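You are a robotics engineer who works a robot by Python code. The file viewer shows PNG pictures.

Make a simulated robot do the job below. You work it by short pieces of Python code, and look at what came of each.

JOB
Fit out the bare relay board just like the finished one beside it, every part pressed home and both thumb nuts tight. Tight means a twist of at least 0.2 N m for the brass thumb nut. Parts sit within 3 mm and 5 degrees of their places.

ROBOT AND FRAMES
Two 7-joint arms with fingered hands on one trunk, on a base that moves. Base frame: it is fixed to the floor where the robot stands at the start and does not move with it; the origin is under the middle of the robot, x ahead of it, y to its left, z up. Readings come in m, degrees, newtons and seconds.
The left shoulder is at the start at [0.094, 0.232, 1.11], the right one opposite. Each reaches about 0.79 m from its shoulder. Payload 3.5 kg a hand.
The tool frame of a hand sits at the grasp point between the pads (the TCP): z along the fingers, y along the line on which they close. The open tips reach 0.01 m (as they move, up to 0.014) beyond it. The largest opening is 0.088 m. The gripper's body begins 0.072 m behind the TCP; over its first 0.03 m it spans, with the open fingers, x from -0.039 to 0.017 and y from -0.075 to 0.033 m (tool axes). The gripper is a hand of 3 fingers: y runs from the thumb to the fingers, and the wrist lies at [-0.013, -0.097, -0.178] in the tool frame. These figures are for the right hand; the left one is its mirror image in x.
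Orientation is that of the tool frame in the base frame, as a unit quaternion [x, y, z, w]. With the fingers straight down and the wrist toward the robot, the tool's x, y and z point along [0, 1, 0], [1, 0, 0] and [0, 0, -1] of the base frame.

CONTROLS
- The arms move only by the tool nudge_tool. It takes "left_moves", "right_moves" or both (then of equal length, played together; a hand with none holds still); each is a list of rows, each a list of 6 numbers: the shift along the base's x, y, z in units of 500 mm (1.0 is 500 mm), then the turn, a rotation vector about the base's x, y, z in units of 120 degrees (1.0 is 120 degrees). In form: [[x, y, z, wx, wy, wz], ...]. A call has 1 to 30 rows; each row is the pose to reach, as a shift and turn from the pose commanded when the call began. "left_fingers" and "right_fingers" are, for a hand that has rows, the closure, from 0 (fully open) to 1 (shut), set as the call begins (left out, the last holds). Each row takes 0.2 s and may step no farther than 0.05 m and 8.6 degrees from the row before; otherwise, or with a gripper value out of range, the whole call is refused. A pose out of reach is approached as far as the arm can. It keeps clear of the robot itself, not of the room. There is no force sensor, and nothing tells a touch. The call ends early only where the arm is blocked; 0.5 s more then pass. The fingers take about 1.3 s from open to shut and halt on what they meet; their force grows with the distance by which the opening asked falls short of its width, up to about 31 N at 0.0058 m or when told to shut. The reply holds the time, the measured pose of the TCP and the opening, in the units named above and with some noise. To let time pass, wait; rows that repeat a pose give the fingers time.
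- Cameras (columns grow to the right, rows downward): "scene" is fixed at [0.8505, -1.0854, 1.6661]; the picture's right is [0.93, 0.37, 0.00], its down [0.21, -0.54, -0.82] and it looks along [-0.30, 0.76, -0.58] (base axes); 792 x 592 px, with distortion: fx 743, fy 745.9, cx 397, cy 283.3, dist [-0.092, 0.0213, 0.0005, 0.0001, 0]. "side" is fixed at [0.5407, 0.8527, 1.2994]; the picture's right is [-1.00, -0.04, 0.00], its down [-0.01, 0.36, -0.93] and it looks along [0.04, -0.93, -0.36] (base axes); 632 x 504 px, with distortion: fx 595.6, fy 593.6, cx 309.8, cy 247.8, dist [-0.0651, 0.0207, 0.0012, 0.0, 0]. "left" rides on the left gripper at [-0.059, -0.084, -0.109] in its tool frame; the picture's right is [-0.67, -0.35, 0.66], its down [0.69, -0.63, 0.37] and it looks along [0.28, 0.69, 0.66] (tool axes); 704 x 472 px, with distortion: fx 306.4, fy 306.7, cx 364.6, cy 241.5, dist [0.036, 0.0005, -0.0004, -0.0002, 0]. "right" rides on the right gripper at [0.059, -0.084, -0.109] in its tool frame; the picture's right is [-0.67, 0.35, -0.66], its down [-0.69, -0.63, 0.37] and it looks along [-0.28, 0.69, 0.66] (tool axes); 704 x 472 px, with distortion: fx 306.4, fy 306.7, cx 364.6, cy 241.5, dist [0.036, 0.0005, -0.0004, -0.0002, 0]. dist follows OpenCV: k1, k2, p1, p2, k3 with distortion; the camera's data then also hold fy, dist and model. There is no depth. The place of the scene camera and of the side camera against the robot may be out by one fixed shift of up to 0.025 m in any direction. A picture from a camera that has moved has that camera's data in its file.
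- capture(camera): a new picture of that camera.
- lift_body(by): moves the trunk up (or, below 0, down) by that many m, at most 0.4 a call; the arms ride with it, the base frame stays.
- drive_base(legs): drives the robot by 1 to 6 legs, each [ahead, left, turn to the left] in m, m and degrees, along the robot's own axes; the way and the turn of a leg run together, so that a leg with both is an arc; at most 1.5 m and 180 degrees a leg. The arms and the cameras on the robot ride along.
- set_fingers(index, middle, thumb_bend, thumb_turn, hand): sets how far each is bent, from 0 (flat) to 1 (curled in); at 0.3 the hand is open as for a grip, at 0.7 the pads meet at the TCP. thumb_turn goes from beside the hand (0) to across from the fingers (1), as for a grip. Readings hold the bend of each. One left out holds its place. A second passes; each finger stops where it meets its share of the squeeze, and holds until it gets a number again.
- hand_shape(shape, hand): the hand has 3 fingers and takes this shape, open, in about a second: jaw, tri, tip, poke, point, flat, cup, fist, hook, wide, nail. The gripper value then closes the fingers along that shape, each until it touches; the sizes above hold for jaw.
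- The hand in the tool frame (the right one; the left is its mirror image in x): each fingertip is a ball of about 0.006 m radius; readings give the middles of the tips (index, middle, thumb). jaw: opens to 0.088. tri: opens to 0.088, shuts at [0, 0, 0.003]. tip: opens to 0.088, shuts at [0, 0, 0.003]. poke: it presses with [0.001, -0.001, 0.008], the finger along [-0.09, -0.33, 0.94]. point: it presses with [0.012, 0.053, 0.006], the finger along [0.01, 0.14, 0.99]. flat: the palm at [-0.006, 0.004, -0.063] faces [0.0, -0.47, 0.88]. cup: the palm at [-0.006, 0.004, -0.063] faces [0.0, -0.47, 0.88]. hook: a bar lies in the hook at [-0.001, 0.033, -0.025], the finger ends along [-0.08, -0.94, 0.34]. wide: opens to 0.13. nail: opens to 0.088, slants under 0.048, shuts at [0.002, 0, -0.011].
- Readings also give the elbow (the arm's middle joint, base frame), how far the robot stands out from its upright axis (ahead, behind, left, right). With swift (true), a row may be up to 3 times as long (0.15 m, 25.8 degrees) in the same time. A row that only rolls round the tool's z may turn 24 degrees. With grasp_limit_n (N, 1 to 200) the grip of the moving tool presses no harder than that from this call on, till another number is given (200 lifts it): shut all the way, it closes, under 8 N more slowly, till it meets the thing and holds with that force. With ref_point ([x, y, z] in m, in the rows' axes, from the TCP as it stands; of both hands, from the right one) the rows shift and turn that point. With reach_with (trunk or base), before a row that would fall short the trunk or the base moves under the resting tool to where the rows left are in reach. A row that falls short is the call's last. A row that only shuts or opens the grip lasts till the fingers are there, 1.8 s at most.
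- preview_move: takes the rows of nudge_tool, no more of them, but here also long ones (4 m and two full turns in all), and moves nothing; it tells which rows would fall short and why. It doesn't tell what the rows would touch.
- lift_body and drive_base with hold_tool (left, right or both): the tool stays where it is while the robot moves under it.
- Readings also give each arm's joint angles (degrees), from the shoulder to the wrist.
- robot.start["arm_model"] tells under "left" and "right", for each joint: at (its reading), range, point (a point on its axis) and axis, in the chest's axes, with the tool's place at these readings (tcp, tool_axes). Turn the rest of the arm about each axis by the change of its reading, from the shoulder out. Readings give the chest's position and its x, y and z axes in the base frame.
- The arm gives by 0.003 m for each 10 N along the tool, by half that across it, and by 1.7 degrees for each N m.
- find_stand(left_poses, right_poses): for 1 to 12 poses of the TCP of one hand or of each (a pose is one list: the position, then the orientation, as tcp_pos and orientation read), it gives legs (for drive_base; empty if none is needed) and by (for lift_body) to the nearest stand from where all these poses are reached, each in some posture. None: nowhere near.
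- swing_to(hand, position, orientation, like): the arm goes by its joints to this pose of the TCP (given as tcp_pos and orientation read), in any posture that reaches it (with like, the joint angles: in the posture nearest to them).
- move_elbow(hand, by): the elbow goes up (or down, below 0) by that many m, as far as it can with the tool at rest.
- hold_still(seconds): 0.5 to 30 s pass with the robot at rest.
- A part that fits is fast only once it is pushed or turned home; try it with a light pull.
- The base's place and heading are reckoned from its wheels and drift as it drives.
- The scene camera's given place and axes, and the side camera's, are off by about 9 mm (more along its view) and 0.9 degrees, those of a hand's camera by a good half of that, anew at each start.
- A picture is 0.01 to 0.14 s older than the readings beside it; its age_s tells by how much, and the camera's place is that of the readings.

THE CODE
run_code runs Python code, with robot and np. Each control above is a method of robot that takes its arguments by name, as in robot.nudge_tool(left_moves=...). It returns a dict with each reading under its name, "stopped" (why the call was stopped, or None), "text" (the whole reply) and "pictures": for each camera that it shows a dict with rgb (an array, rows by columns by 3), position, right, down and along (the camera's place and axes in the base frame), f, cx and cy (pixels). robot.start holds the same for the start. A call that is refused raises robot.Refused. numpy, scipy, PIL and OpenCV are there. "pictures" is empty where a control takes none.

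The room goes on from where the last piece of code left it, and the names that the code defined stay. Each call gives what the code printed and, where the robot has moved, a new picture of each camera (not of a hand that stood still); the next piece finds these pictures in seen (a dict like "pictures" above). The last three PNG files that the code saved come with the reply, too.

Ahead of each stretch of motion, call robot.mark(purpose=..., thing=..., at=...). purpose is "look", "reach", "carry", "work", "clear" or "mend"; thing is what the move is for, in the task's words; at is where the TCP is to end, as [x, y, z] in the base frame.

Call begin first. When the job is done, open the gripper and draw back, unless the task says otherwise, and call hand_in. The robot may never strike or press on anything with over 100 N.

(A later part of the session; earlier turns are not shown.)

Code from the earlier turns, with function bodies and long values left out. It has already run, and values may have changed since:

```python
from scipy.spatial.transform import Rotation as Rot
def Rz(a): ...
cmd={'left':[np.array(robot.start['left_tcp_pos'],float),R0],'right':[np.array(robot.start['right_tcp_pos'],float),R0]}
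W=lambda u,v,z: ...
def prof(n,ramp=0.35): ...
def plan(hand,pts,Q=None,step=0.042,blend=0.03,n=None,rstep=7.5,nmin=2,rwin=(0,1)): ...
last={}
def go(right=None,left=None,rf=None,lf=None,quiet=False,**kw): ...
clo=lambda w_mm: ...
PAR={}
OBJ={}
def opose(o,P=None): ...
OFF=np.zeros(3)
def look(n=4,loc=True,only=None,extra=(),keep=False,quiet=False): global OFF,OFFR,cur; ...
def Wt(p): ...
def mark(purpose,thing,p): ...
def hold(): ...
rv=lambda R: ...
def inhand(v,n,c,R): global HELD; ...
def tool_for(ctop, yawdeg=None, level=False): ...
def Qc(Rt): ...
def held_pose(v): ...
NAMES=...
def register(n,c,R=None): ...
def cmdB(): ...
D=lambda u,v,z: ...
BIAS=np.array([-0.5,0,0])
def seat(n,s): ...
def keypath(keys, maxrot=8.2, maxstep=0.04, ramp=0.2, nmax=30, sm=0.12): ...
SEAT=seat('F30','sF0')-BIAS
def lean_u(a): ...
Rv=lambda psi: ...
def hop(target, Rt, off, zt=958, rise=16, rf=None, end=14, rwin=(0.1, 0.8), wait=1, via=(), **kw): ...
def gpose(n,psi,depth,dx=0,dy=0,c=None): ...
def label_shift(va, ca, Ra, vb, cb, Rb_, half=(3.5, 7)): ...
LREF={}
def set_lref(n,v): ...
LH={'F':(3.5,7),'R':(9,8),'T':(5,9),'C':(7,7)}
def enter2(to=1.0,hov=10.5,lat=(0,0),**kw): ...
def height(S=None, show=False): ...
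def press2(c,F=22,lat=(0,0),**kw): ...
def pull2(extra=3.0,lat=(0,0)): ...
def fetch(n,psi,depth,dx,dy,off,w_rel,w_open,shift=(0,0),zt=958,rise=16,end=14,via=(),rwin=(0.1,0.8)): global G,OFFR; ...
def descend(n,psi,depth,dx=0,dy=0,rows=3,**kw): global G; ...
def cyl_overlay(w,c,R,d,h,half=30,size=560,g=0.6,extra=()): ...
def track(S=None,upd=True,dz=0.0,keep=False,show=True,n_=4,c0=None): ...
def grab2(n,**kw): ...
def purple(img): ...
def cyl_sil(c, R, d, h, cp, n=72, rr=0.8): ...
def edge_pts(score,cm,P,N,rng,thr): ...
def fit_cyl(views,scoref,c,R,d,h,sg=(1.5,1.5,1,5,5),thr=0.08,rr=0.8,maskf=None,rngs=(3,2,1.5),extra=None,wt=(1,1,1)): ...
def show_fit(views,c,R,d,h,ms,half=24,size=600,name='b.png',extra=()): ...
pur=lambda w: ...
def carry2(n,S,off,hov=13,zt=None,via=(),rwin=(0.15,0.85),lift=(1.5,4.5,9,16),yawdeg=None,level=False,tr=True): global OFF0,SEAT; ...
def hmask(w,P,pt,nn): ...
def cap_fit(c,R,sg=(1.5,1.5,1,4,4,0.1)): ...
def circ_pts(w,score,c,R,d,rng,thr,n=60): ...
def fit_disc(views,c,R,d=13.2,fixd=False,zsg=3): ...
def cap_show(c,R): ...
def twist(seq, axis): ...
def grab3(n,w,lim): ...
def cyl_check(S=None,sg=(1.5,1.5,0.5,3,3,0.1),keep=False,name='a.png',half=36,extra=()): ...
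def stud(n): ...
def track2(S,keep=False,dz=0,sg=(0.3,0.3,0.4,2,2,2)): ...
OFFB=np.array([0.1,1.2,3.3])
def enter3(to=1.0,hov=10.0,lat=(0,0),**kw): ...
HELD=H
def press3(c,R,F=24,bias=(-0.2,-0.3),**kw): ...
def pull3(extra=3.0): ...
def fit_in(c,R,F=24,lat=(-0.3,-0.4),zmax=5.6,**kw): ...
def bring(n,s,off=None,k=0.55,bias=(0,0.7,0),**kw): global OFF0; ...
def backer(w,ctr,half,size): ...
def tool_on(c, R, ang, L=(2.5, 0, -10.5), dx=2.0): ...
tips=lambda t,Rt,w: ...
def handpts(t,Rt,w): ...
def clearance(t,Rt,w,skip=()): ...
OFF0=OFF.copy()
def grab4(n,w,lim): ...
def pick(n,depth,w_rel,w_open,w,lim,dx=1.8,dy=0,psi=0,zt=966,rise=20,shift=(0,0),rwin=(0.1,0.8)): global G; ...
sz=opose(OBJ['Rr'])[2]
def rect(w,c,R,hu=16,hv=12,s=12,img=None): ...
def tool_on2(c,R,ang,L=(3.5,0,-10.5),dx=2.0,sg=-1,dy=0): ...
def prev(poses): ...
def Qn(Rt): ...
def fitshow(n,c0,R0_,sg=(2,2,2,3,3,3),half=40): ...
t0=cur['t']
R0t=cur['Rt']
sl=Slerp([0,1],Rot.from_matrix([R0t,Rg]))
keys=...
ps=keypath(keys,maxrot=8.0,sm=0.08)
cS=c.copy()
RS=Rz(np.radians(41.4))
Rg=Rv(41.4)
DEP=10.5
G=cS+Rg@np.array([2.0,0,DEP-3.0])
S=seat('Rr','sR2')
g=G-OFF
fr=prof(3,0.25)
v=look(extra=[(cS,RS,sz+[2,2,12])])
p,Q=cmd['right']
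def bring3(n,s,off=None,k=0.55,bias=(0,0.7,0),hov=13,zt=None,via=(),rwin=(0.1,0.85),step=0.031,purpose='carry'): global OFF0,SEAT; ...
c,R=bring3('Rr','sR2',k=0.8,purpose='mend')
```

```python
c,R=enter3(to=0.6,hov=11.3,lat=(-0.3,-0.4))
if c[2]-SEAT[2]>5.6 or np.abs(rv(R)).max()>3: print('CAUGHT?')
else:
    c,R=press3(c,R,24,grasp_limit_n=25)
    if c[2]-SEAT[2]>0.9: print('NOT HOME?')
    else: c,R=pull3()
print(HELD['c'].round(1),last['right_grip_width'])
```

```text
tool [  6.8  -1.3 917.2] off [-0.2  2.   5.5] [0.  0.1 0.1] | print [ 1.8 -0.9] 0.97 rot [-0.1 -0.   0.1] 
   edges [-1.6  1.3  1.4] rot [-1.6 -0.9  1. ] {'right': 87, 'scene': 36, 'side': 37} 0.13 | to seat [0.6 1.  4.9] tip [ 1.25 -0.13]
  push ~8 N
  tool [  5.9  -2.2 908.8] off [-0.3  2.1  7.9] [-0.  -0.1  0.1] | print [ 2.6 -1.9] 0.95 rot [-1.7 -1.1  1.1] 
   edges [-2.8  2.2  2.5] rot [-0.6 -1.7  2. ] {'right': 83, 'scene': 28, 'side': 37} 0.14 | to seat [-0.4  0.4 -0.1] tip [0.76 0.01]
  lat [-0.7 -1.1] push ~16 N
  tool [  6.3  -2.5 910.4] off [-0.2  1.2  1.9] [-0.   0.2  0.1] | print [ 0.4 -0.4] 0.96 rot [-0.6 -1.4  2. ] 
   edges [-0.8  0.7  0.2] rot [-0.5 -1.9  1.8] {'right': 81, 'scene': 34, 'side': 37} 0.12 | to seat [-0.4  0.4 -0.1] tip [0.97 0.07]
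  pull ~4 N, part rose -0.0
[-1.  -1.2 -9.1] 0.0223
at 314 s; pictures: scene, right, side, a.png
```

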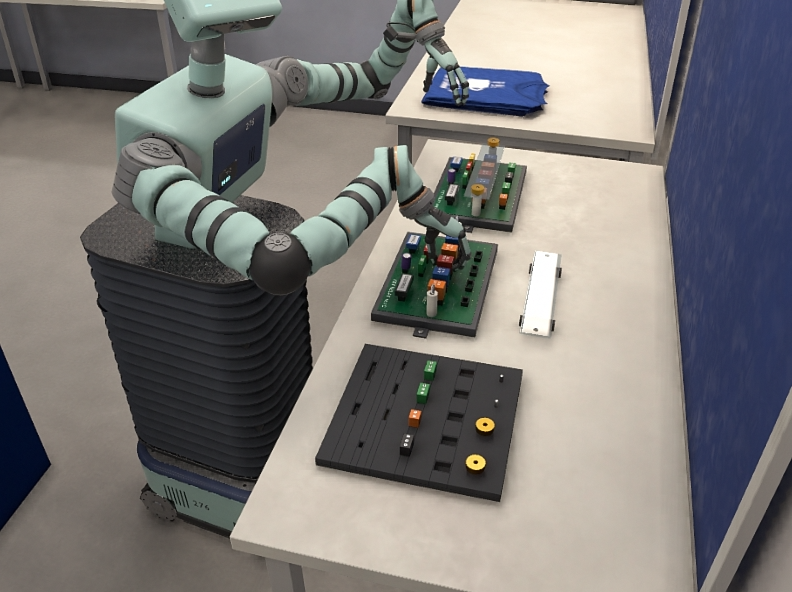

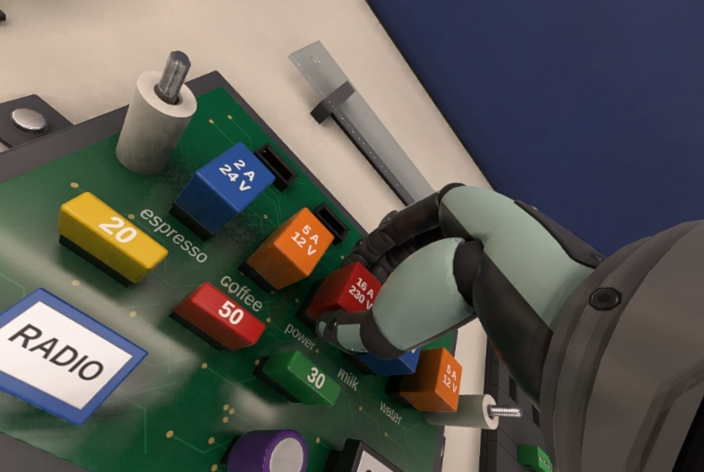

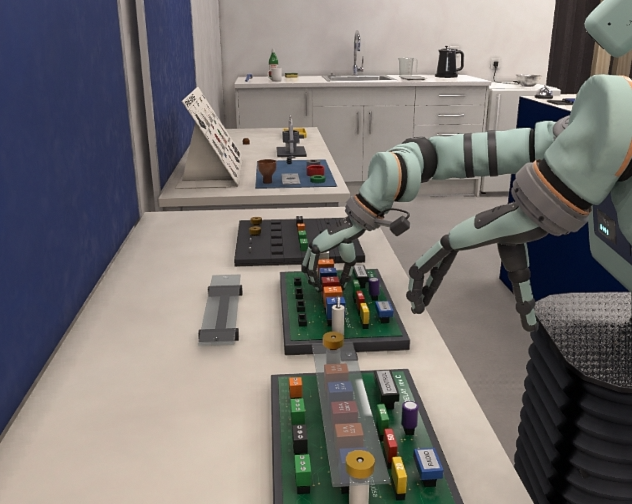

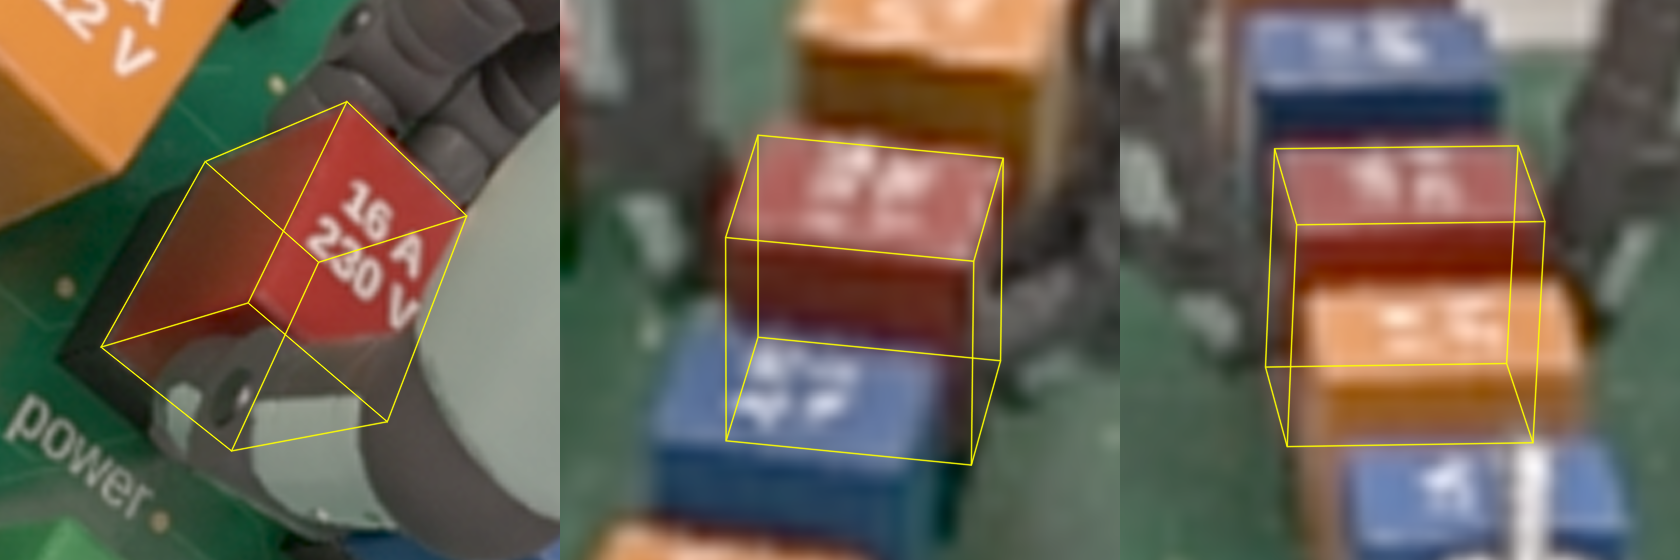

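```python
register('Rr',c); print(NAMES)
for n,s in(('Tg1','sT3'),('Tk','sT2'),('Tg2','sT1'),('To','sT0')):
    S=seat(n,s); print(n,S.round(1),clearance(S+Rv(0)@[1.8,0,5.5],Rv(0),12,skip=(s,)),clearance(S+Rv(0)@[1.8,0,5.5],Rv(0),22,skip=(s,)))
OFFR=np.array([0,0.,0])
c,R=pick('Tg1',8.5,35,26,9.5,16,dx=2.0,zt=960)
def lift3(zs=(1.5,4.5,9,15)):
    n=HELD['n']; c0=held_pose(cur)[0]; mark('carry',NAMES[n],tool_for(seat(n,DEST[n]))[0]); p,Q=cmd['right']; go(right=[(p+D(0,0,z),Q) for z in zs],quiet=True)
    c,R=track(c0); print('  in hand',HELD['c'].round(1),last['right_grip_width'],np.round(np.array(last['right_fingertips'])*1000,1).tolist()); return c,R
DEST=dict(Tg1='sT3',Tk='sT2',Tg2='sT1',To='sT0')
assert HELD['q']>0.8
c,R=lift3()
```

```text
{'CTL': 'CONTROL module', 'RAD': 'RADIO module', 'CAP': 'capacitor', 'F30': 'green 30 fuse', 'F50': 'red 50 fuse', 'F20': 'yellow 20 fuse', 'Ro1': 'orange relay', 'Ro2': 'orange relay', 'Rb1': 'blue relay', 'Rb2': 'blue relay', 'Rr': 'red relay', 'Tg1': 'green terminal block', 'Tg2': 'green terminal block', 'Tk': 'black terminal block', 'To': 'orange terminal block', 'SP1': 'spacer', 'SP2': 'spacer', 'N1': 'brass thumb nut', 'N2': 'brass thumb nut', 'COV': 'clear cover'}
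Tg1 [ 55.1  68.7 907.7] [(7.4, 'Rb1@'), (12.5, 'pcb'), (14.7, 'frame')] [(2.8, 'Rb1@'), (12.5, 'pcb'), (14.7, 'frame')]
Tk [ 55.3  20.8 907.7] [(7.1, 'Ro2@'), (12.5, 'pcb'), (13.5, 'Rr@')] [(2.5, 'Ro2@'), (10.4, 'Rr@'), (12.5, 'pcb')]
Tg2 [ 55.4 -27.3 907.7] [(8.0, 'Rb2@'), (11.5, 'Rr@'), (12.5, 'pcb')] [(4.0, 'Rb2@'), (8.0, 'Rr@'), (12.5, 'pcb')]
To [ 55.5 -75.3 907.9] [(6.9, 'Ro1@'), (12.7, 'pcb'), (14.9, 'frame')] [(2.3, 'Ro1@'), (12.7, 'pcb'), (14.2, 'Rb2@')]
  clear [(3.1, 'tray'), (28.5, 'Tg2'), (83.1, 'To')]
   Tg1 [  34.2 -260.2  893.8] 0.5 miss [-0.3  0.3 -0.1] off [0.2 1.  2.4] [-0.2  0.1 -0.3]
  tool [  34.7 -257.7  888.1] off [0.7 1.4 2.5] [-0.4 -0.  -0.4] | print [-0.3  0.1] 0.37 rot [-0.  -0.   0.5] | to seat [-0.3  0.1  0. ]
  in hand [-2.5 -0.7 -5.6] w 0.0121 [[4.7, 9.5, 2.8], [-9.3, 11.1, 2.7], [-0.3, -11.7, 1.5]]
Traceback (most recent call last):
  File "code165", line 10, in <module>
    assert HELD['q']>0.8
           ^^^^^^^^^^^^^
AssertionError
at 321 s; pictures: scene, right, side, a.png
```

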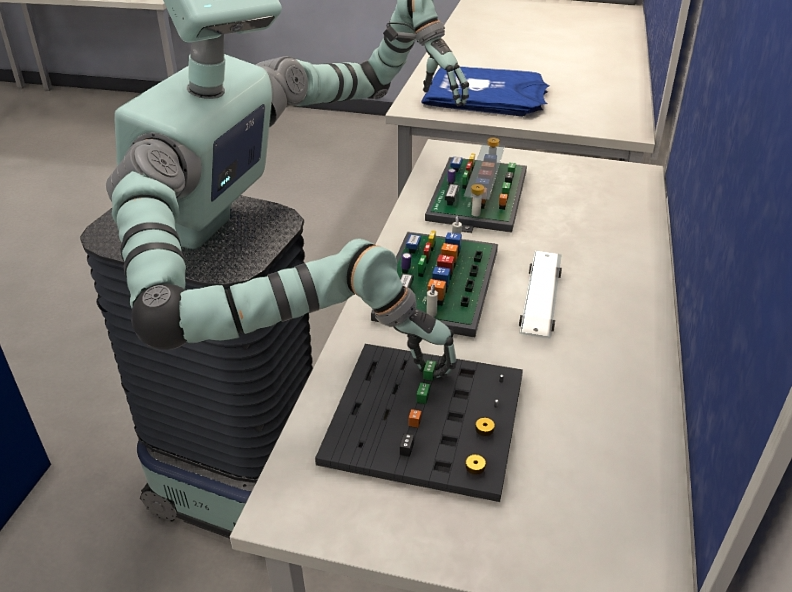

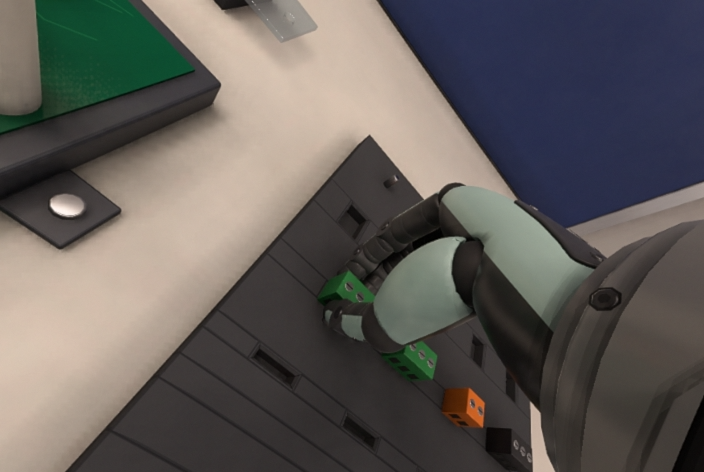

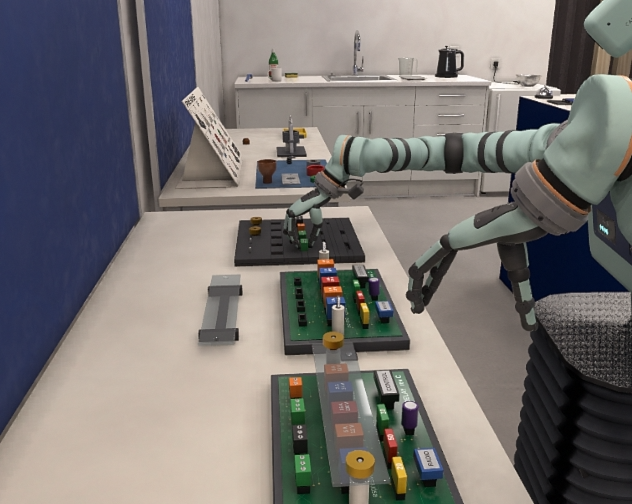

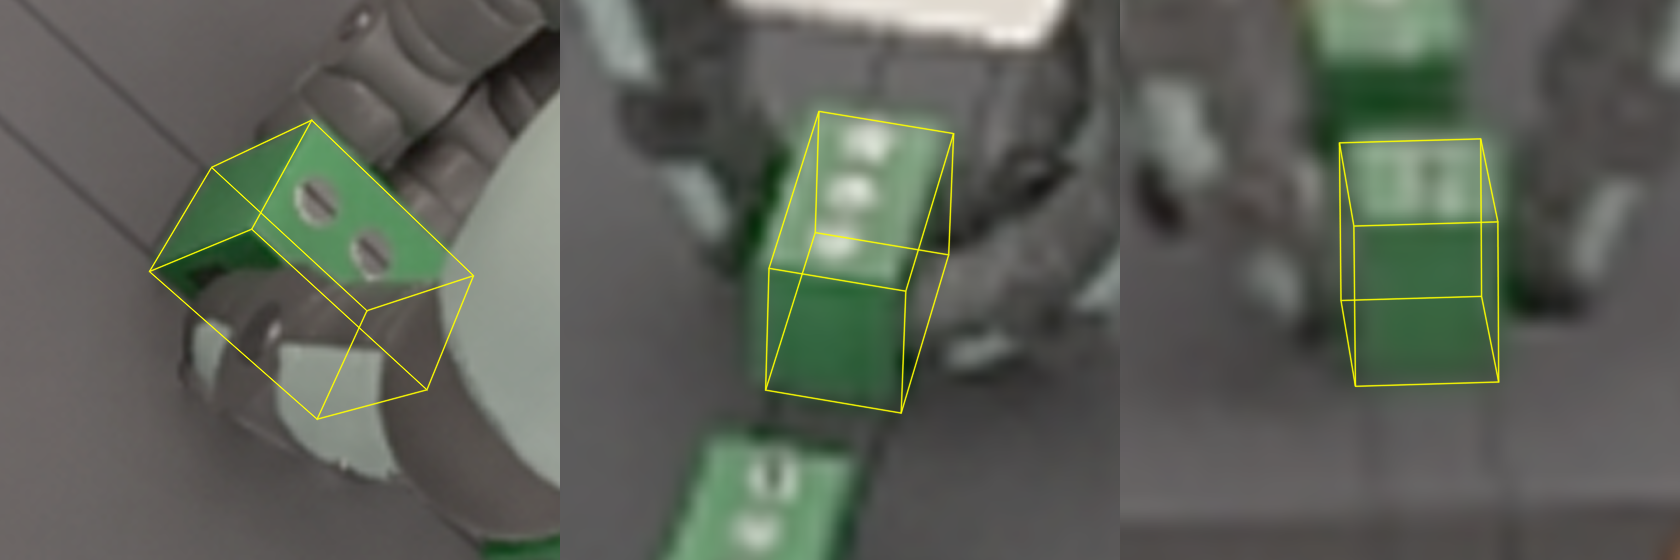

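```python
_ls=label_shift
def label_shift(va,ca,Ra,vb,cb,Rb_,half=(3.5,7)):
    o=np.array([half[2],half[3],0]) if len(half)>2 else np.zeros(3)
    return _ls(va,ca+Ra@o,Ra,vb,cb+Rb_@o,Rb_,half[:2])
LH['T']=(4,6.5,0.5,5)
c,R=track(opose(OBJ['Tg1'])[0],c0=opose(OBJ['Tg1'])[:2])
def lift3(zs=(1.5,4.5,9,15)):
    n=HELD['n']; c0=held_pose(cur)[0]; mark('carry',NAMES[n],tool_for(seat(n,DEST[n]))[0]); p,Q=cmd['right']; go(right=[(p+D(0,0,z),Q) for z in zs],quiet=True)
    c,R=track(c0); print('  in hand',HELD['c'].round(1),last['right_grip_width'],np.round(np.array(last['right_fingertips'])*1000,1).tolist()); return c,R
assert HELD['q']>0.8
c,R=lift3()
```

```text
tool [  34.7 -257.7  888.1] off [0.7 1.4 2.5] [-0.4 -0.  -0.4] | print [-0.3 -0.1] 0.89 rot [-0.  -0.   0.5] | to seat [-0.3 -0.1  0. ]
  tool [  34.2 -258.9  903.7] off [0.3 0.2 3.1] [-0.3  0.  -0.3] | print [-0.7  0.5] 0.84 rot [0.1 0.1 0.5] | to seat [-1.1 -0.7 15.6]
  in hand [-2.2 -1.5 -5.6] 0.012 [[4.7, 9.5, 2.8], [-9.7, 9.9, 2.8], [0.8, -13.9, 2.0]]
at 322 s; pictures: scene, right, side, a.png
```

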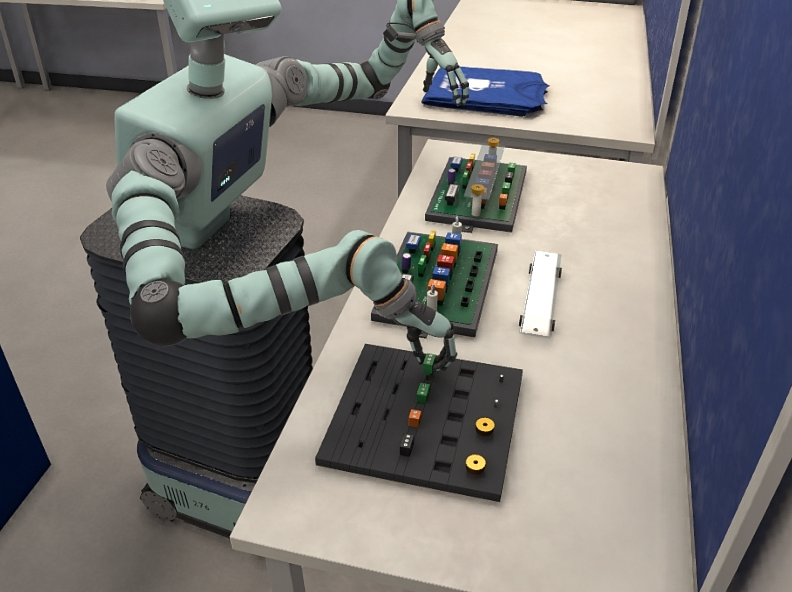

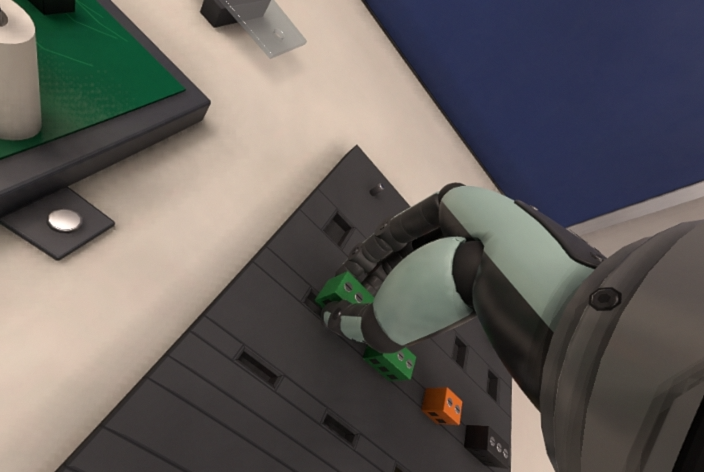

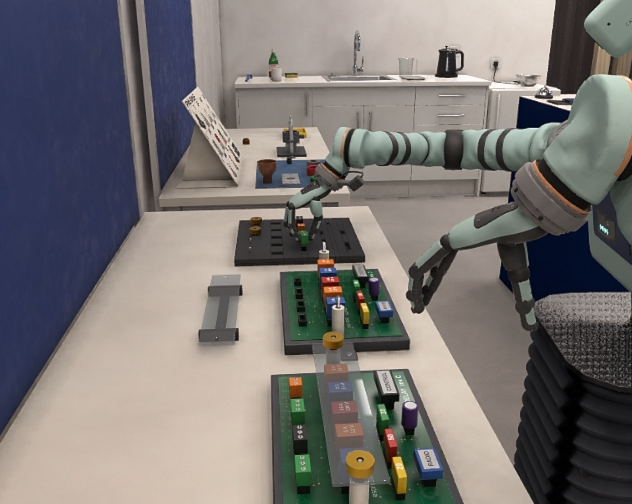

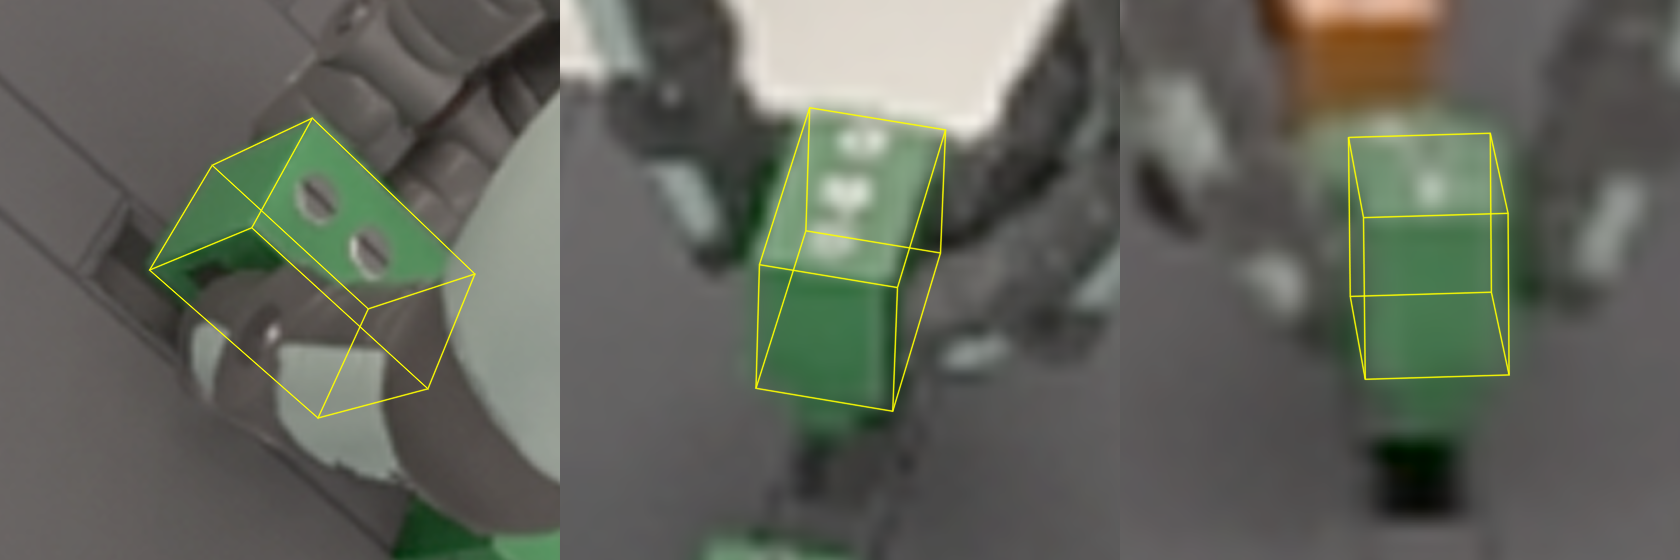

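```python
print(min(clearance(np.array([56+(v_>-200)*0,v_,938.]),Rv(0),12)[0] for v_ in range(-200,80,10)))
c,R=bring3('Tg1','sT3',zt=936,via=[(58,-190,936)],hov=14,step=0.036)
```

```text
(23.0, 'studm')
  rows 14
  tool [ 56.1  71.3 915.8] off [-0.4  1.6  2.9] [-0.1 -0.2 -0.1] | print [ 0.5 -0.2] 0.86 rot [ 0.5 -0.3  0.4] 
   edges [-0.4  0.3 -0.3] rot [-0.   1.  -0.9] {'right': 47, 'scene': 20, 'side': 40} 0.11 | to seat [-0.4  0.5 13.3] tip [-0.93  0.47]
   used rot [ 0.2  0.8 -0.3] w 0.0107 [[4.7, 9.5, 2.8], [-9.6, 10.6, 2.6], [1.3, -12.3, 2.2]]
at 325 s; pictures: scene, right, side, a.png
```

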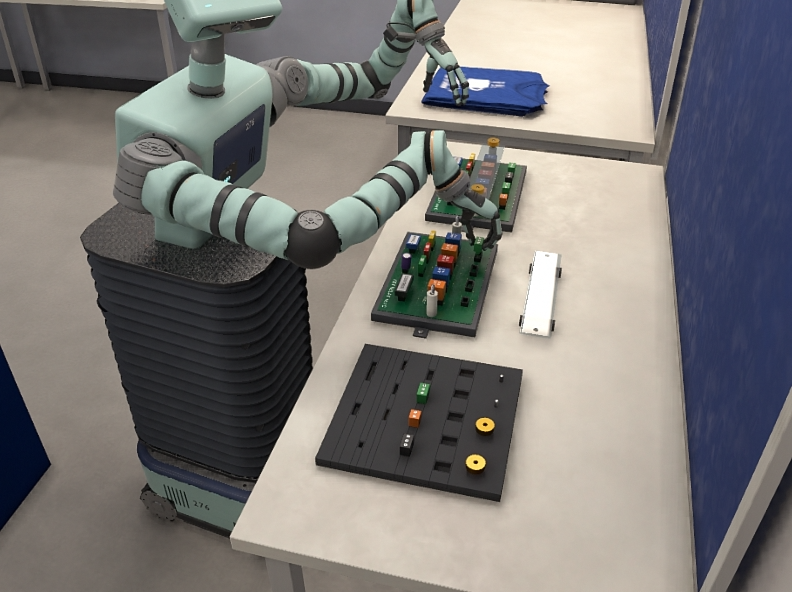

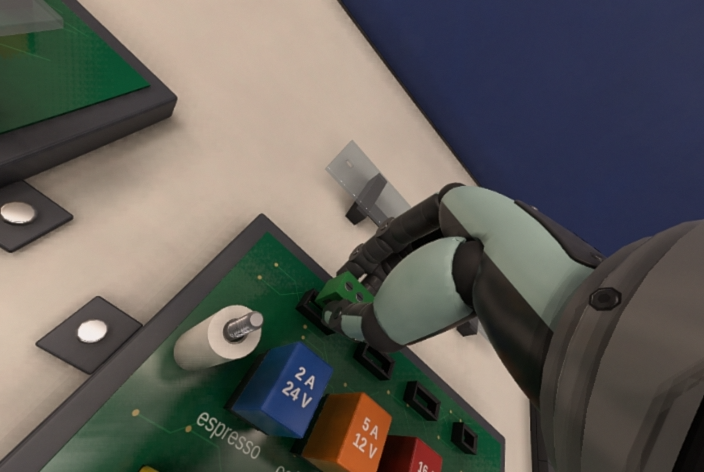

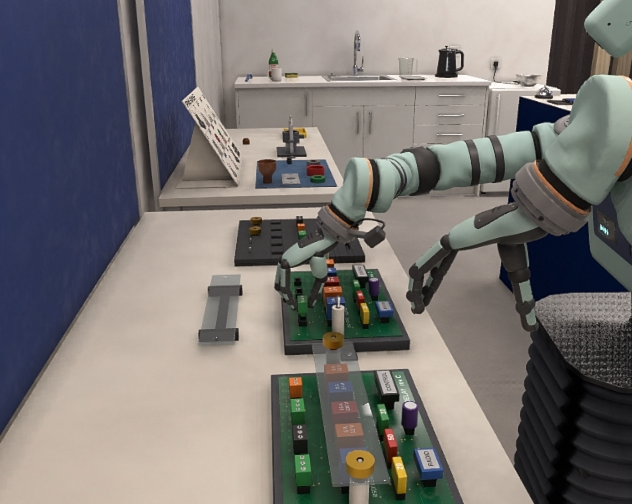

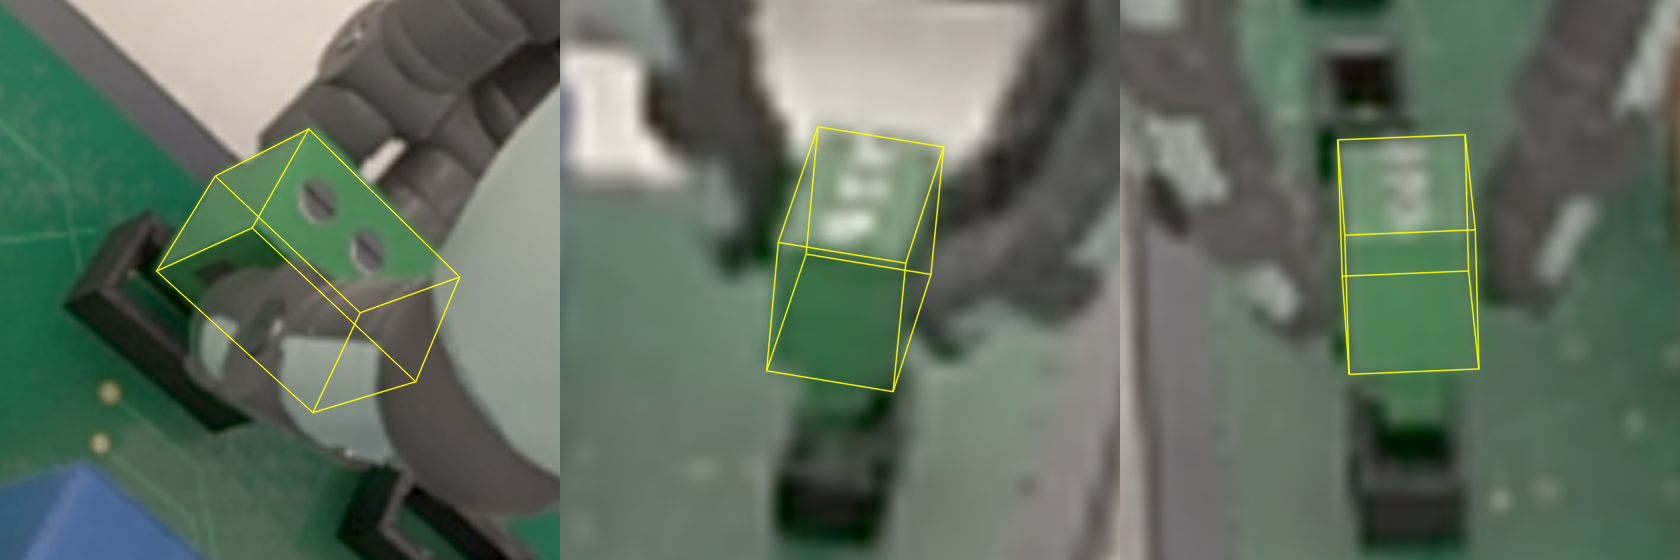

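```python
c,R=fit_in(c,R,24,lat=(-0.2,-0.3),grasp_limit_n=24); print(HELD['c'].round(1),last['right_grip_width'])
```

```text
tool [ 56.3  70.5 906. ] off [-0.5  1.7  5.4] [-0.2 -0.1 -0.1] | print [ 0.6 -0.2] 0.82 rot [-0.1  0.1  0.2] 
   edges [-1.1  0.6  1.1] rot [-0.7 -0.7 -0.5] {'right': 45, 'scene': 17, 'side': 41} 0.16 | to seat [-0.7  0.1  5.3] tip [-0.39 -0.19]
  push ~8 N
  tool [ 56.7  70.3 899.5] off [-0.5  1.8 10. ] [-0.1 -0.3 -0.2] | print [ 0.9 -0.1] 0.86 rot [-0.7 -0.9 -0.6] 
   edges [-0.7  0.3  0.5] rot [-0.3  0.6 -0.7] {'right': 43, 'scene': 25, 'side': 40} 0.09 | to seat [-0.2  0.   0.2] tip [-0.47 -0.12]
  lat [ 0.4 -0.4] push ~23 N
  tool [ 56.5  70.2 901.5] off [-0.6  1.6  1.9] [-0.2 -0.  -0.1] | print [ 0.2 -0.1] 0.87 rot [-0.4  0.9 -0.6] 
   edges [-0.   0.1 -0.1] rot [ 0.1  0.4 -0.5] {'right': 46, 'scene': 22, 'side': 40} 0.09 | to seat [-0.2 -0.1  0.2] tip [-0.37 -0.05]
  pull ~4 N, part rose -0.0
[-1.6 -1.5 -6.5] 0.0114
at 329 s; pictures: scene, right, side, a.png
```

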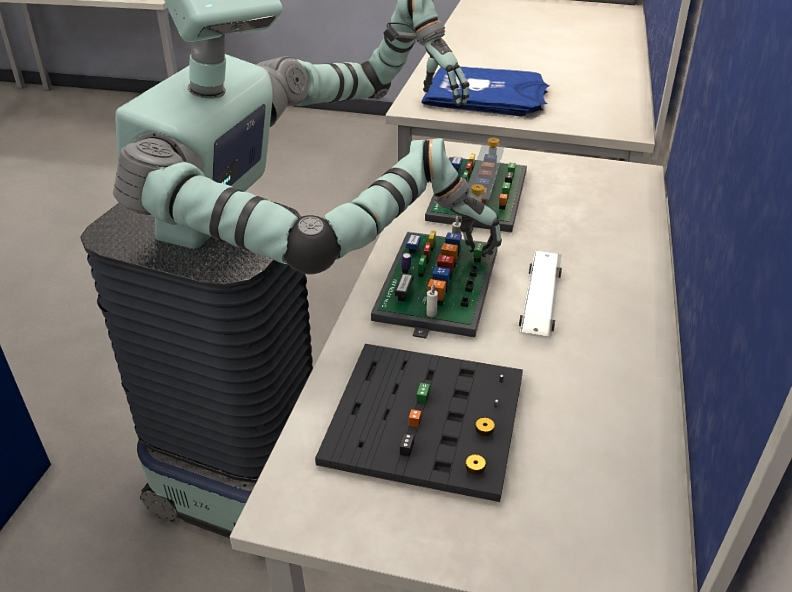

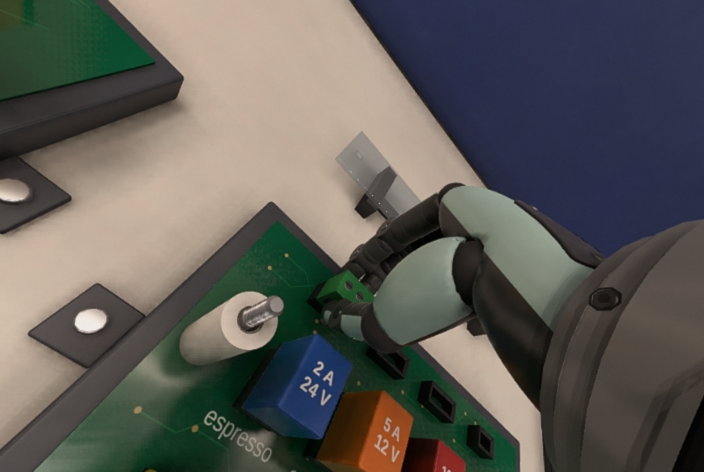

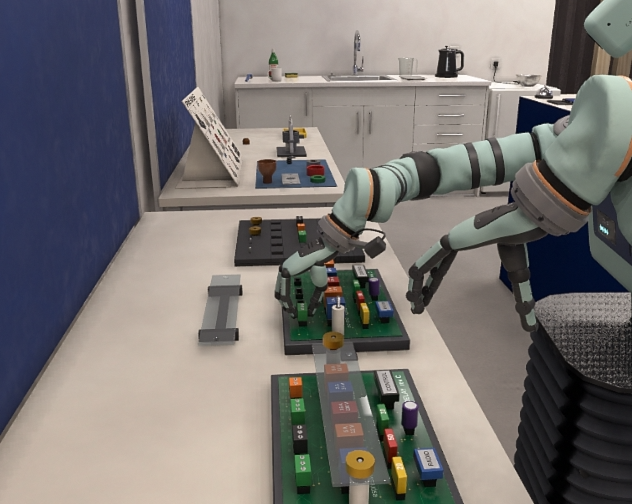

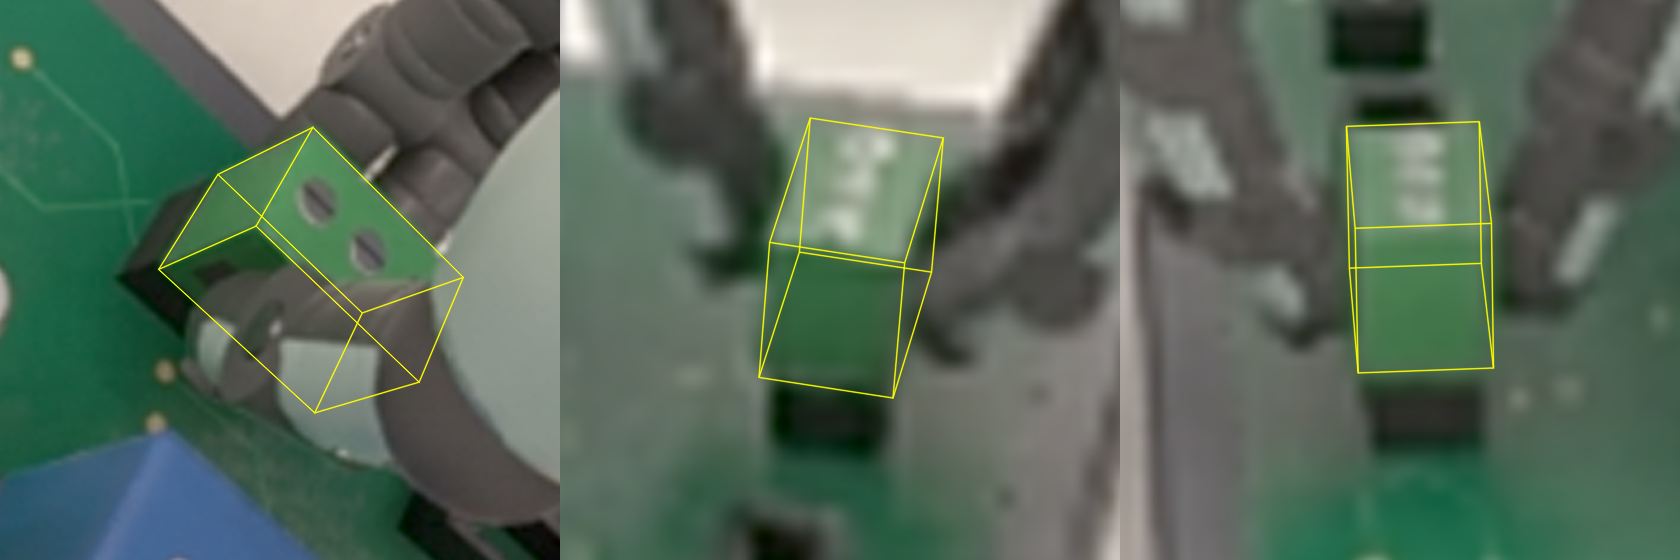

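```python
register('Tg1',c)
cl=min(clearance(np.array([56-22*(70-v_)/486,v_,948.]),Rv(0),26)[0] for v_ in range(-200,80,10)); print(cl); assert cl[0]>8
c,R=pick('Tk',8.5,21,26,9.5,16,dx=1.8,zt=945,rise=18)
assert HELD['q']>0.8
c,R=lift3()
```

```text
(13.5, 'studm')
  clear [(3.0, 'tray'), (32.6, 'To'), (41.4, 'N2')]
   Tk [  34.5 -415.8  893.9] 0.6 miss [0.1 0.5 0.1] off [0.4 1.4 2.9] [-0.1 -0.1 -0. ]
  tool [  35.5 -413.3  888.2] off [1.  1.6 2.7] [-0.2 -0.2  0.1] | print [-0.5  0.4] 0.96 rot [-0.  -0.   0.6] | to seat [-0.5  0.4  0. ]
  in hand [-2.1 -1.6 -5.7] w 0.0102 [[4.9, 9.9, 3.5], [-9.5, 10.1, 3.0], [-0.2, -12.5, 1.6]]
  tool [  34.8 -413.1  903.1] off [0.3 1.8 2.5] [-0.3 -0.2  0.1] | print [-1.3 -0.1] 0.94 rot [-0.  -0.1  0.6] | to seat [-2.   0.1 14.8]
  in hand [-2.2 -2.9 -5.7] 0.0122 [[5.2, 10.0, 3.3], [-9.5, 10.1, 3.0], [-0.2, -13.8, 1.6]]
at 339 s; pictures: scene, right, side, a.png
```

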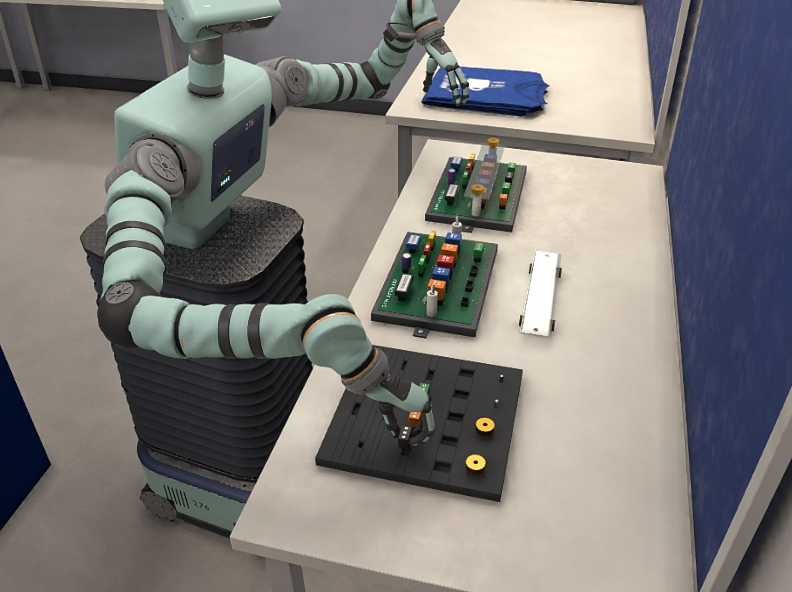

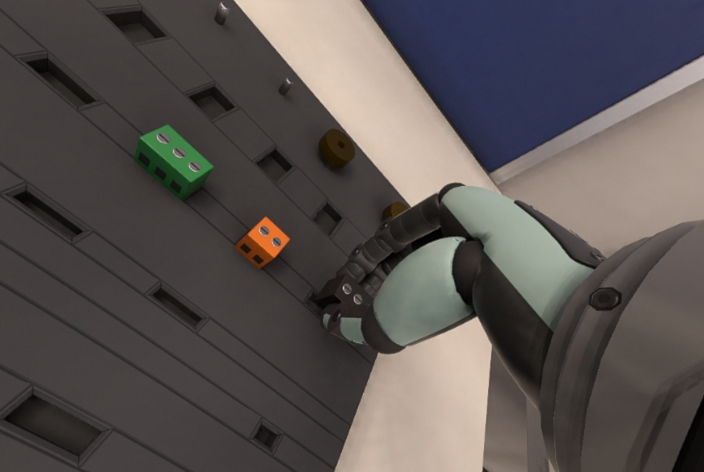

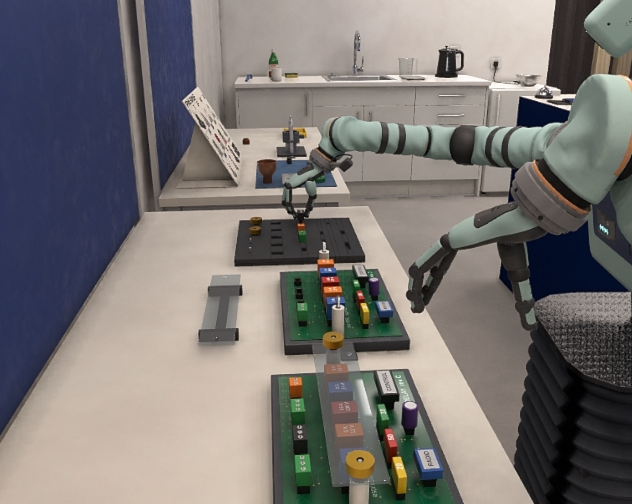

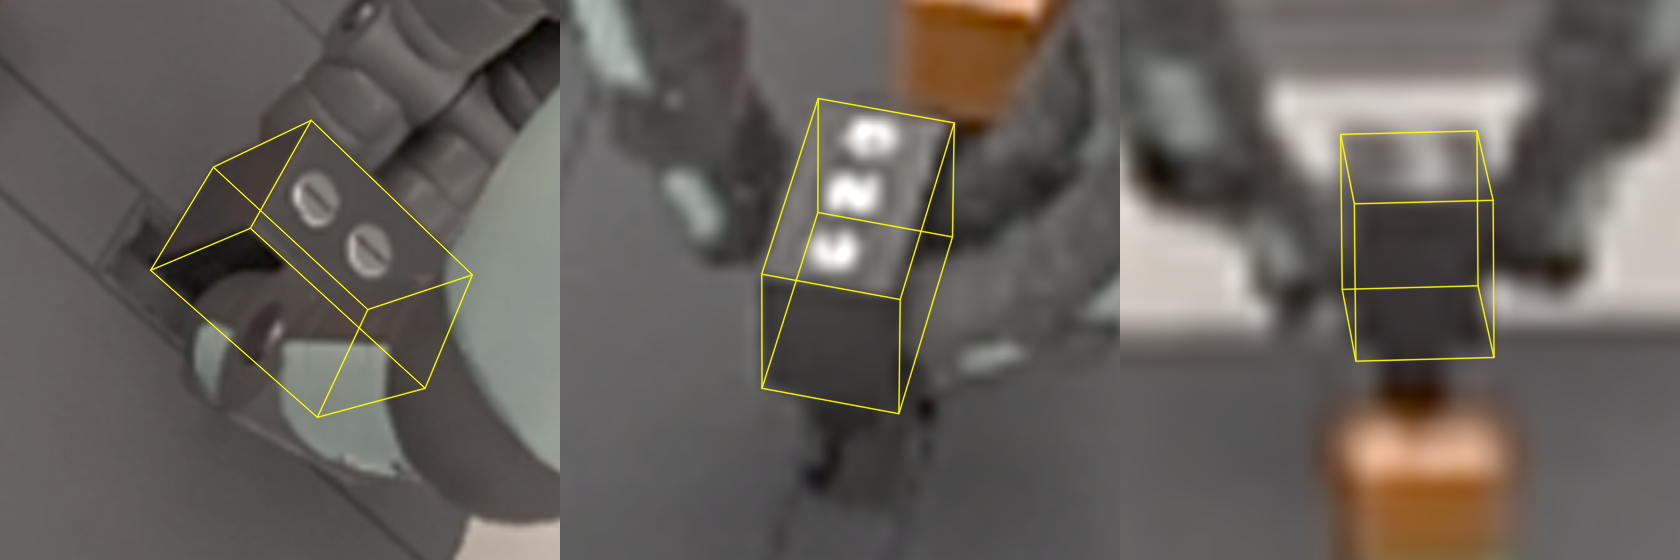

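```python
c,R=bring3('Tk','sT2',zt=934,via=[(58,-190,934)],hov=14,step=0.04)
```

```text
rows 16
  tool [ 57.9  22.4 915.6] off [-0.3  0.7  2.6] [ 0.2  0.1 -0.1] | print [0.  0.5] 0.89 rot [0.5 0.5 0. ] 
   edges [ 0.2 -0.2 -0.3] rot [-0.6  1.6 -0.1] {'right': 52, 'scene': 21, 'side': 33} 0.12 | to seat [-0.1 -0.2 13. ] tip [-0.87 -0.51]
   used rot [-0.1  1.4 -0. ] w 0.0103 [[4.7, 9.6, 4.4], [-9.5, 10.1, 3.0], [-0.2, -13.8, 1.6]]
at 343 s; pictures: scene, right, side, a.png
```

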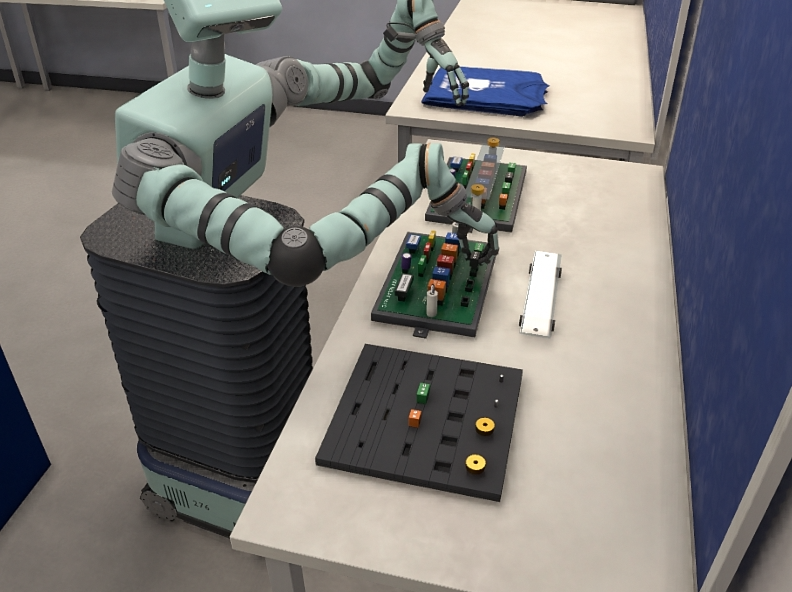

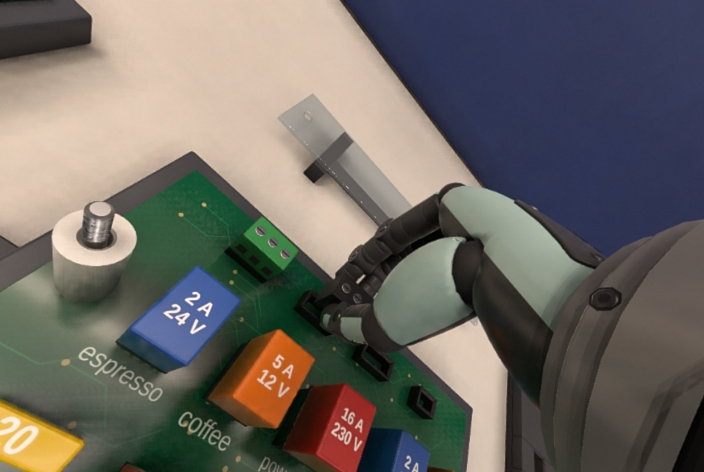

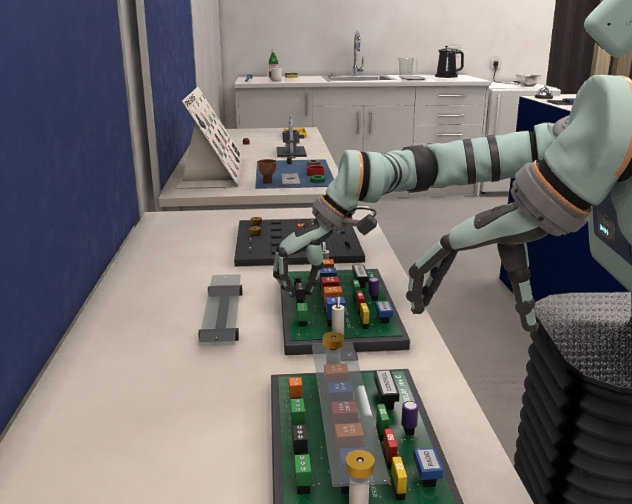

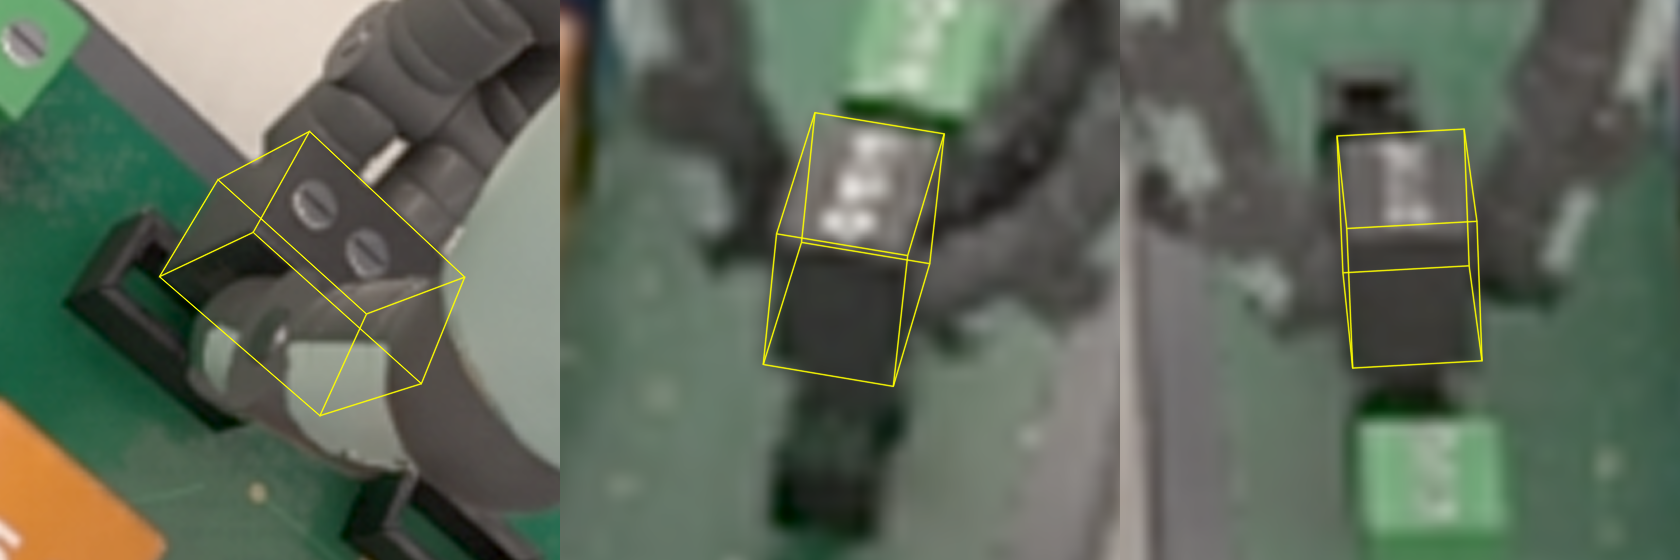

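```python
R=Rot.from_rotvec(np.radians([-0.1,1.0,0])).as_matrix(); q=HELD['q']; inhand(cur,'Tk',c,R); HELD['q']=q
c,R=fit_in(c,R,24,lat=(-0.2,-0.2),grasp_limit_n=24); print(HELD['c'].round(1),last['right_grip_width'])
```

```text
tool [ 58.1  22.9 907. ] off [-0.1  1.1  5.9] [-0.1  0.2 -0.3] | print [ 0.8 -0.4] 0.9 rot [-0.3  0.1 -0. ] 
   edges [-0.4  0.3  0.4] rot [ 0.4  1.9 -0.3] {'right': 55, 'scene': 23, 'side': 34} 0.11 | to seat [0.3 0.2 5.4] tip [-0.54  0.43]
  push ~11 N
  tool [ 57.5  22.4 894.6] off [-0.3  1.1  3.6] [-0.2  0.3 -0.3] | print [-3. -3.] 0.15 rot [ 0.4  2.  -0.3] 
   edges [ 0.3 -0.1 -0.1] rot [-4.2  2.9  8.9] {'right': 9, 'scene': 18, 'side': 12} 0.1 | to seat [-3.  -3.4 -6.1] tip [-4.2  -5.48]
  lat [-0.5 -0.5] push ~3 N
  tool [ 56.9  22.9 898.1] off [-0.8  1.4  3.1] [-0.1  0.2 -0.3] | print [-0.2 -2. ] 0.36 rot [-4.1  2.8  8.9] 
   edges [-0.   1.  -0.4] rot [-4.1  2.9  9.5] {'right': 12, 'scene': 10, 'side': 10} 0.1 | to seat [-3.5 -3.9 -4.8] tip [-4.7 -5.9]
  pull ~-2 N, part rose 1.3
[-6.  -4.9 -5.2] 0.0096
at 347 s; pictures: scene, right, side, a.png
```

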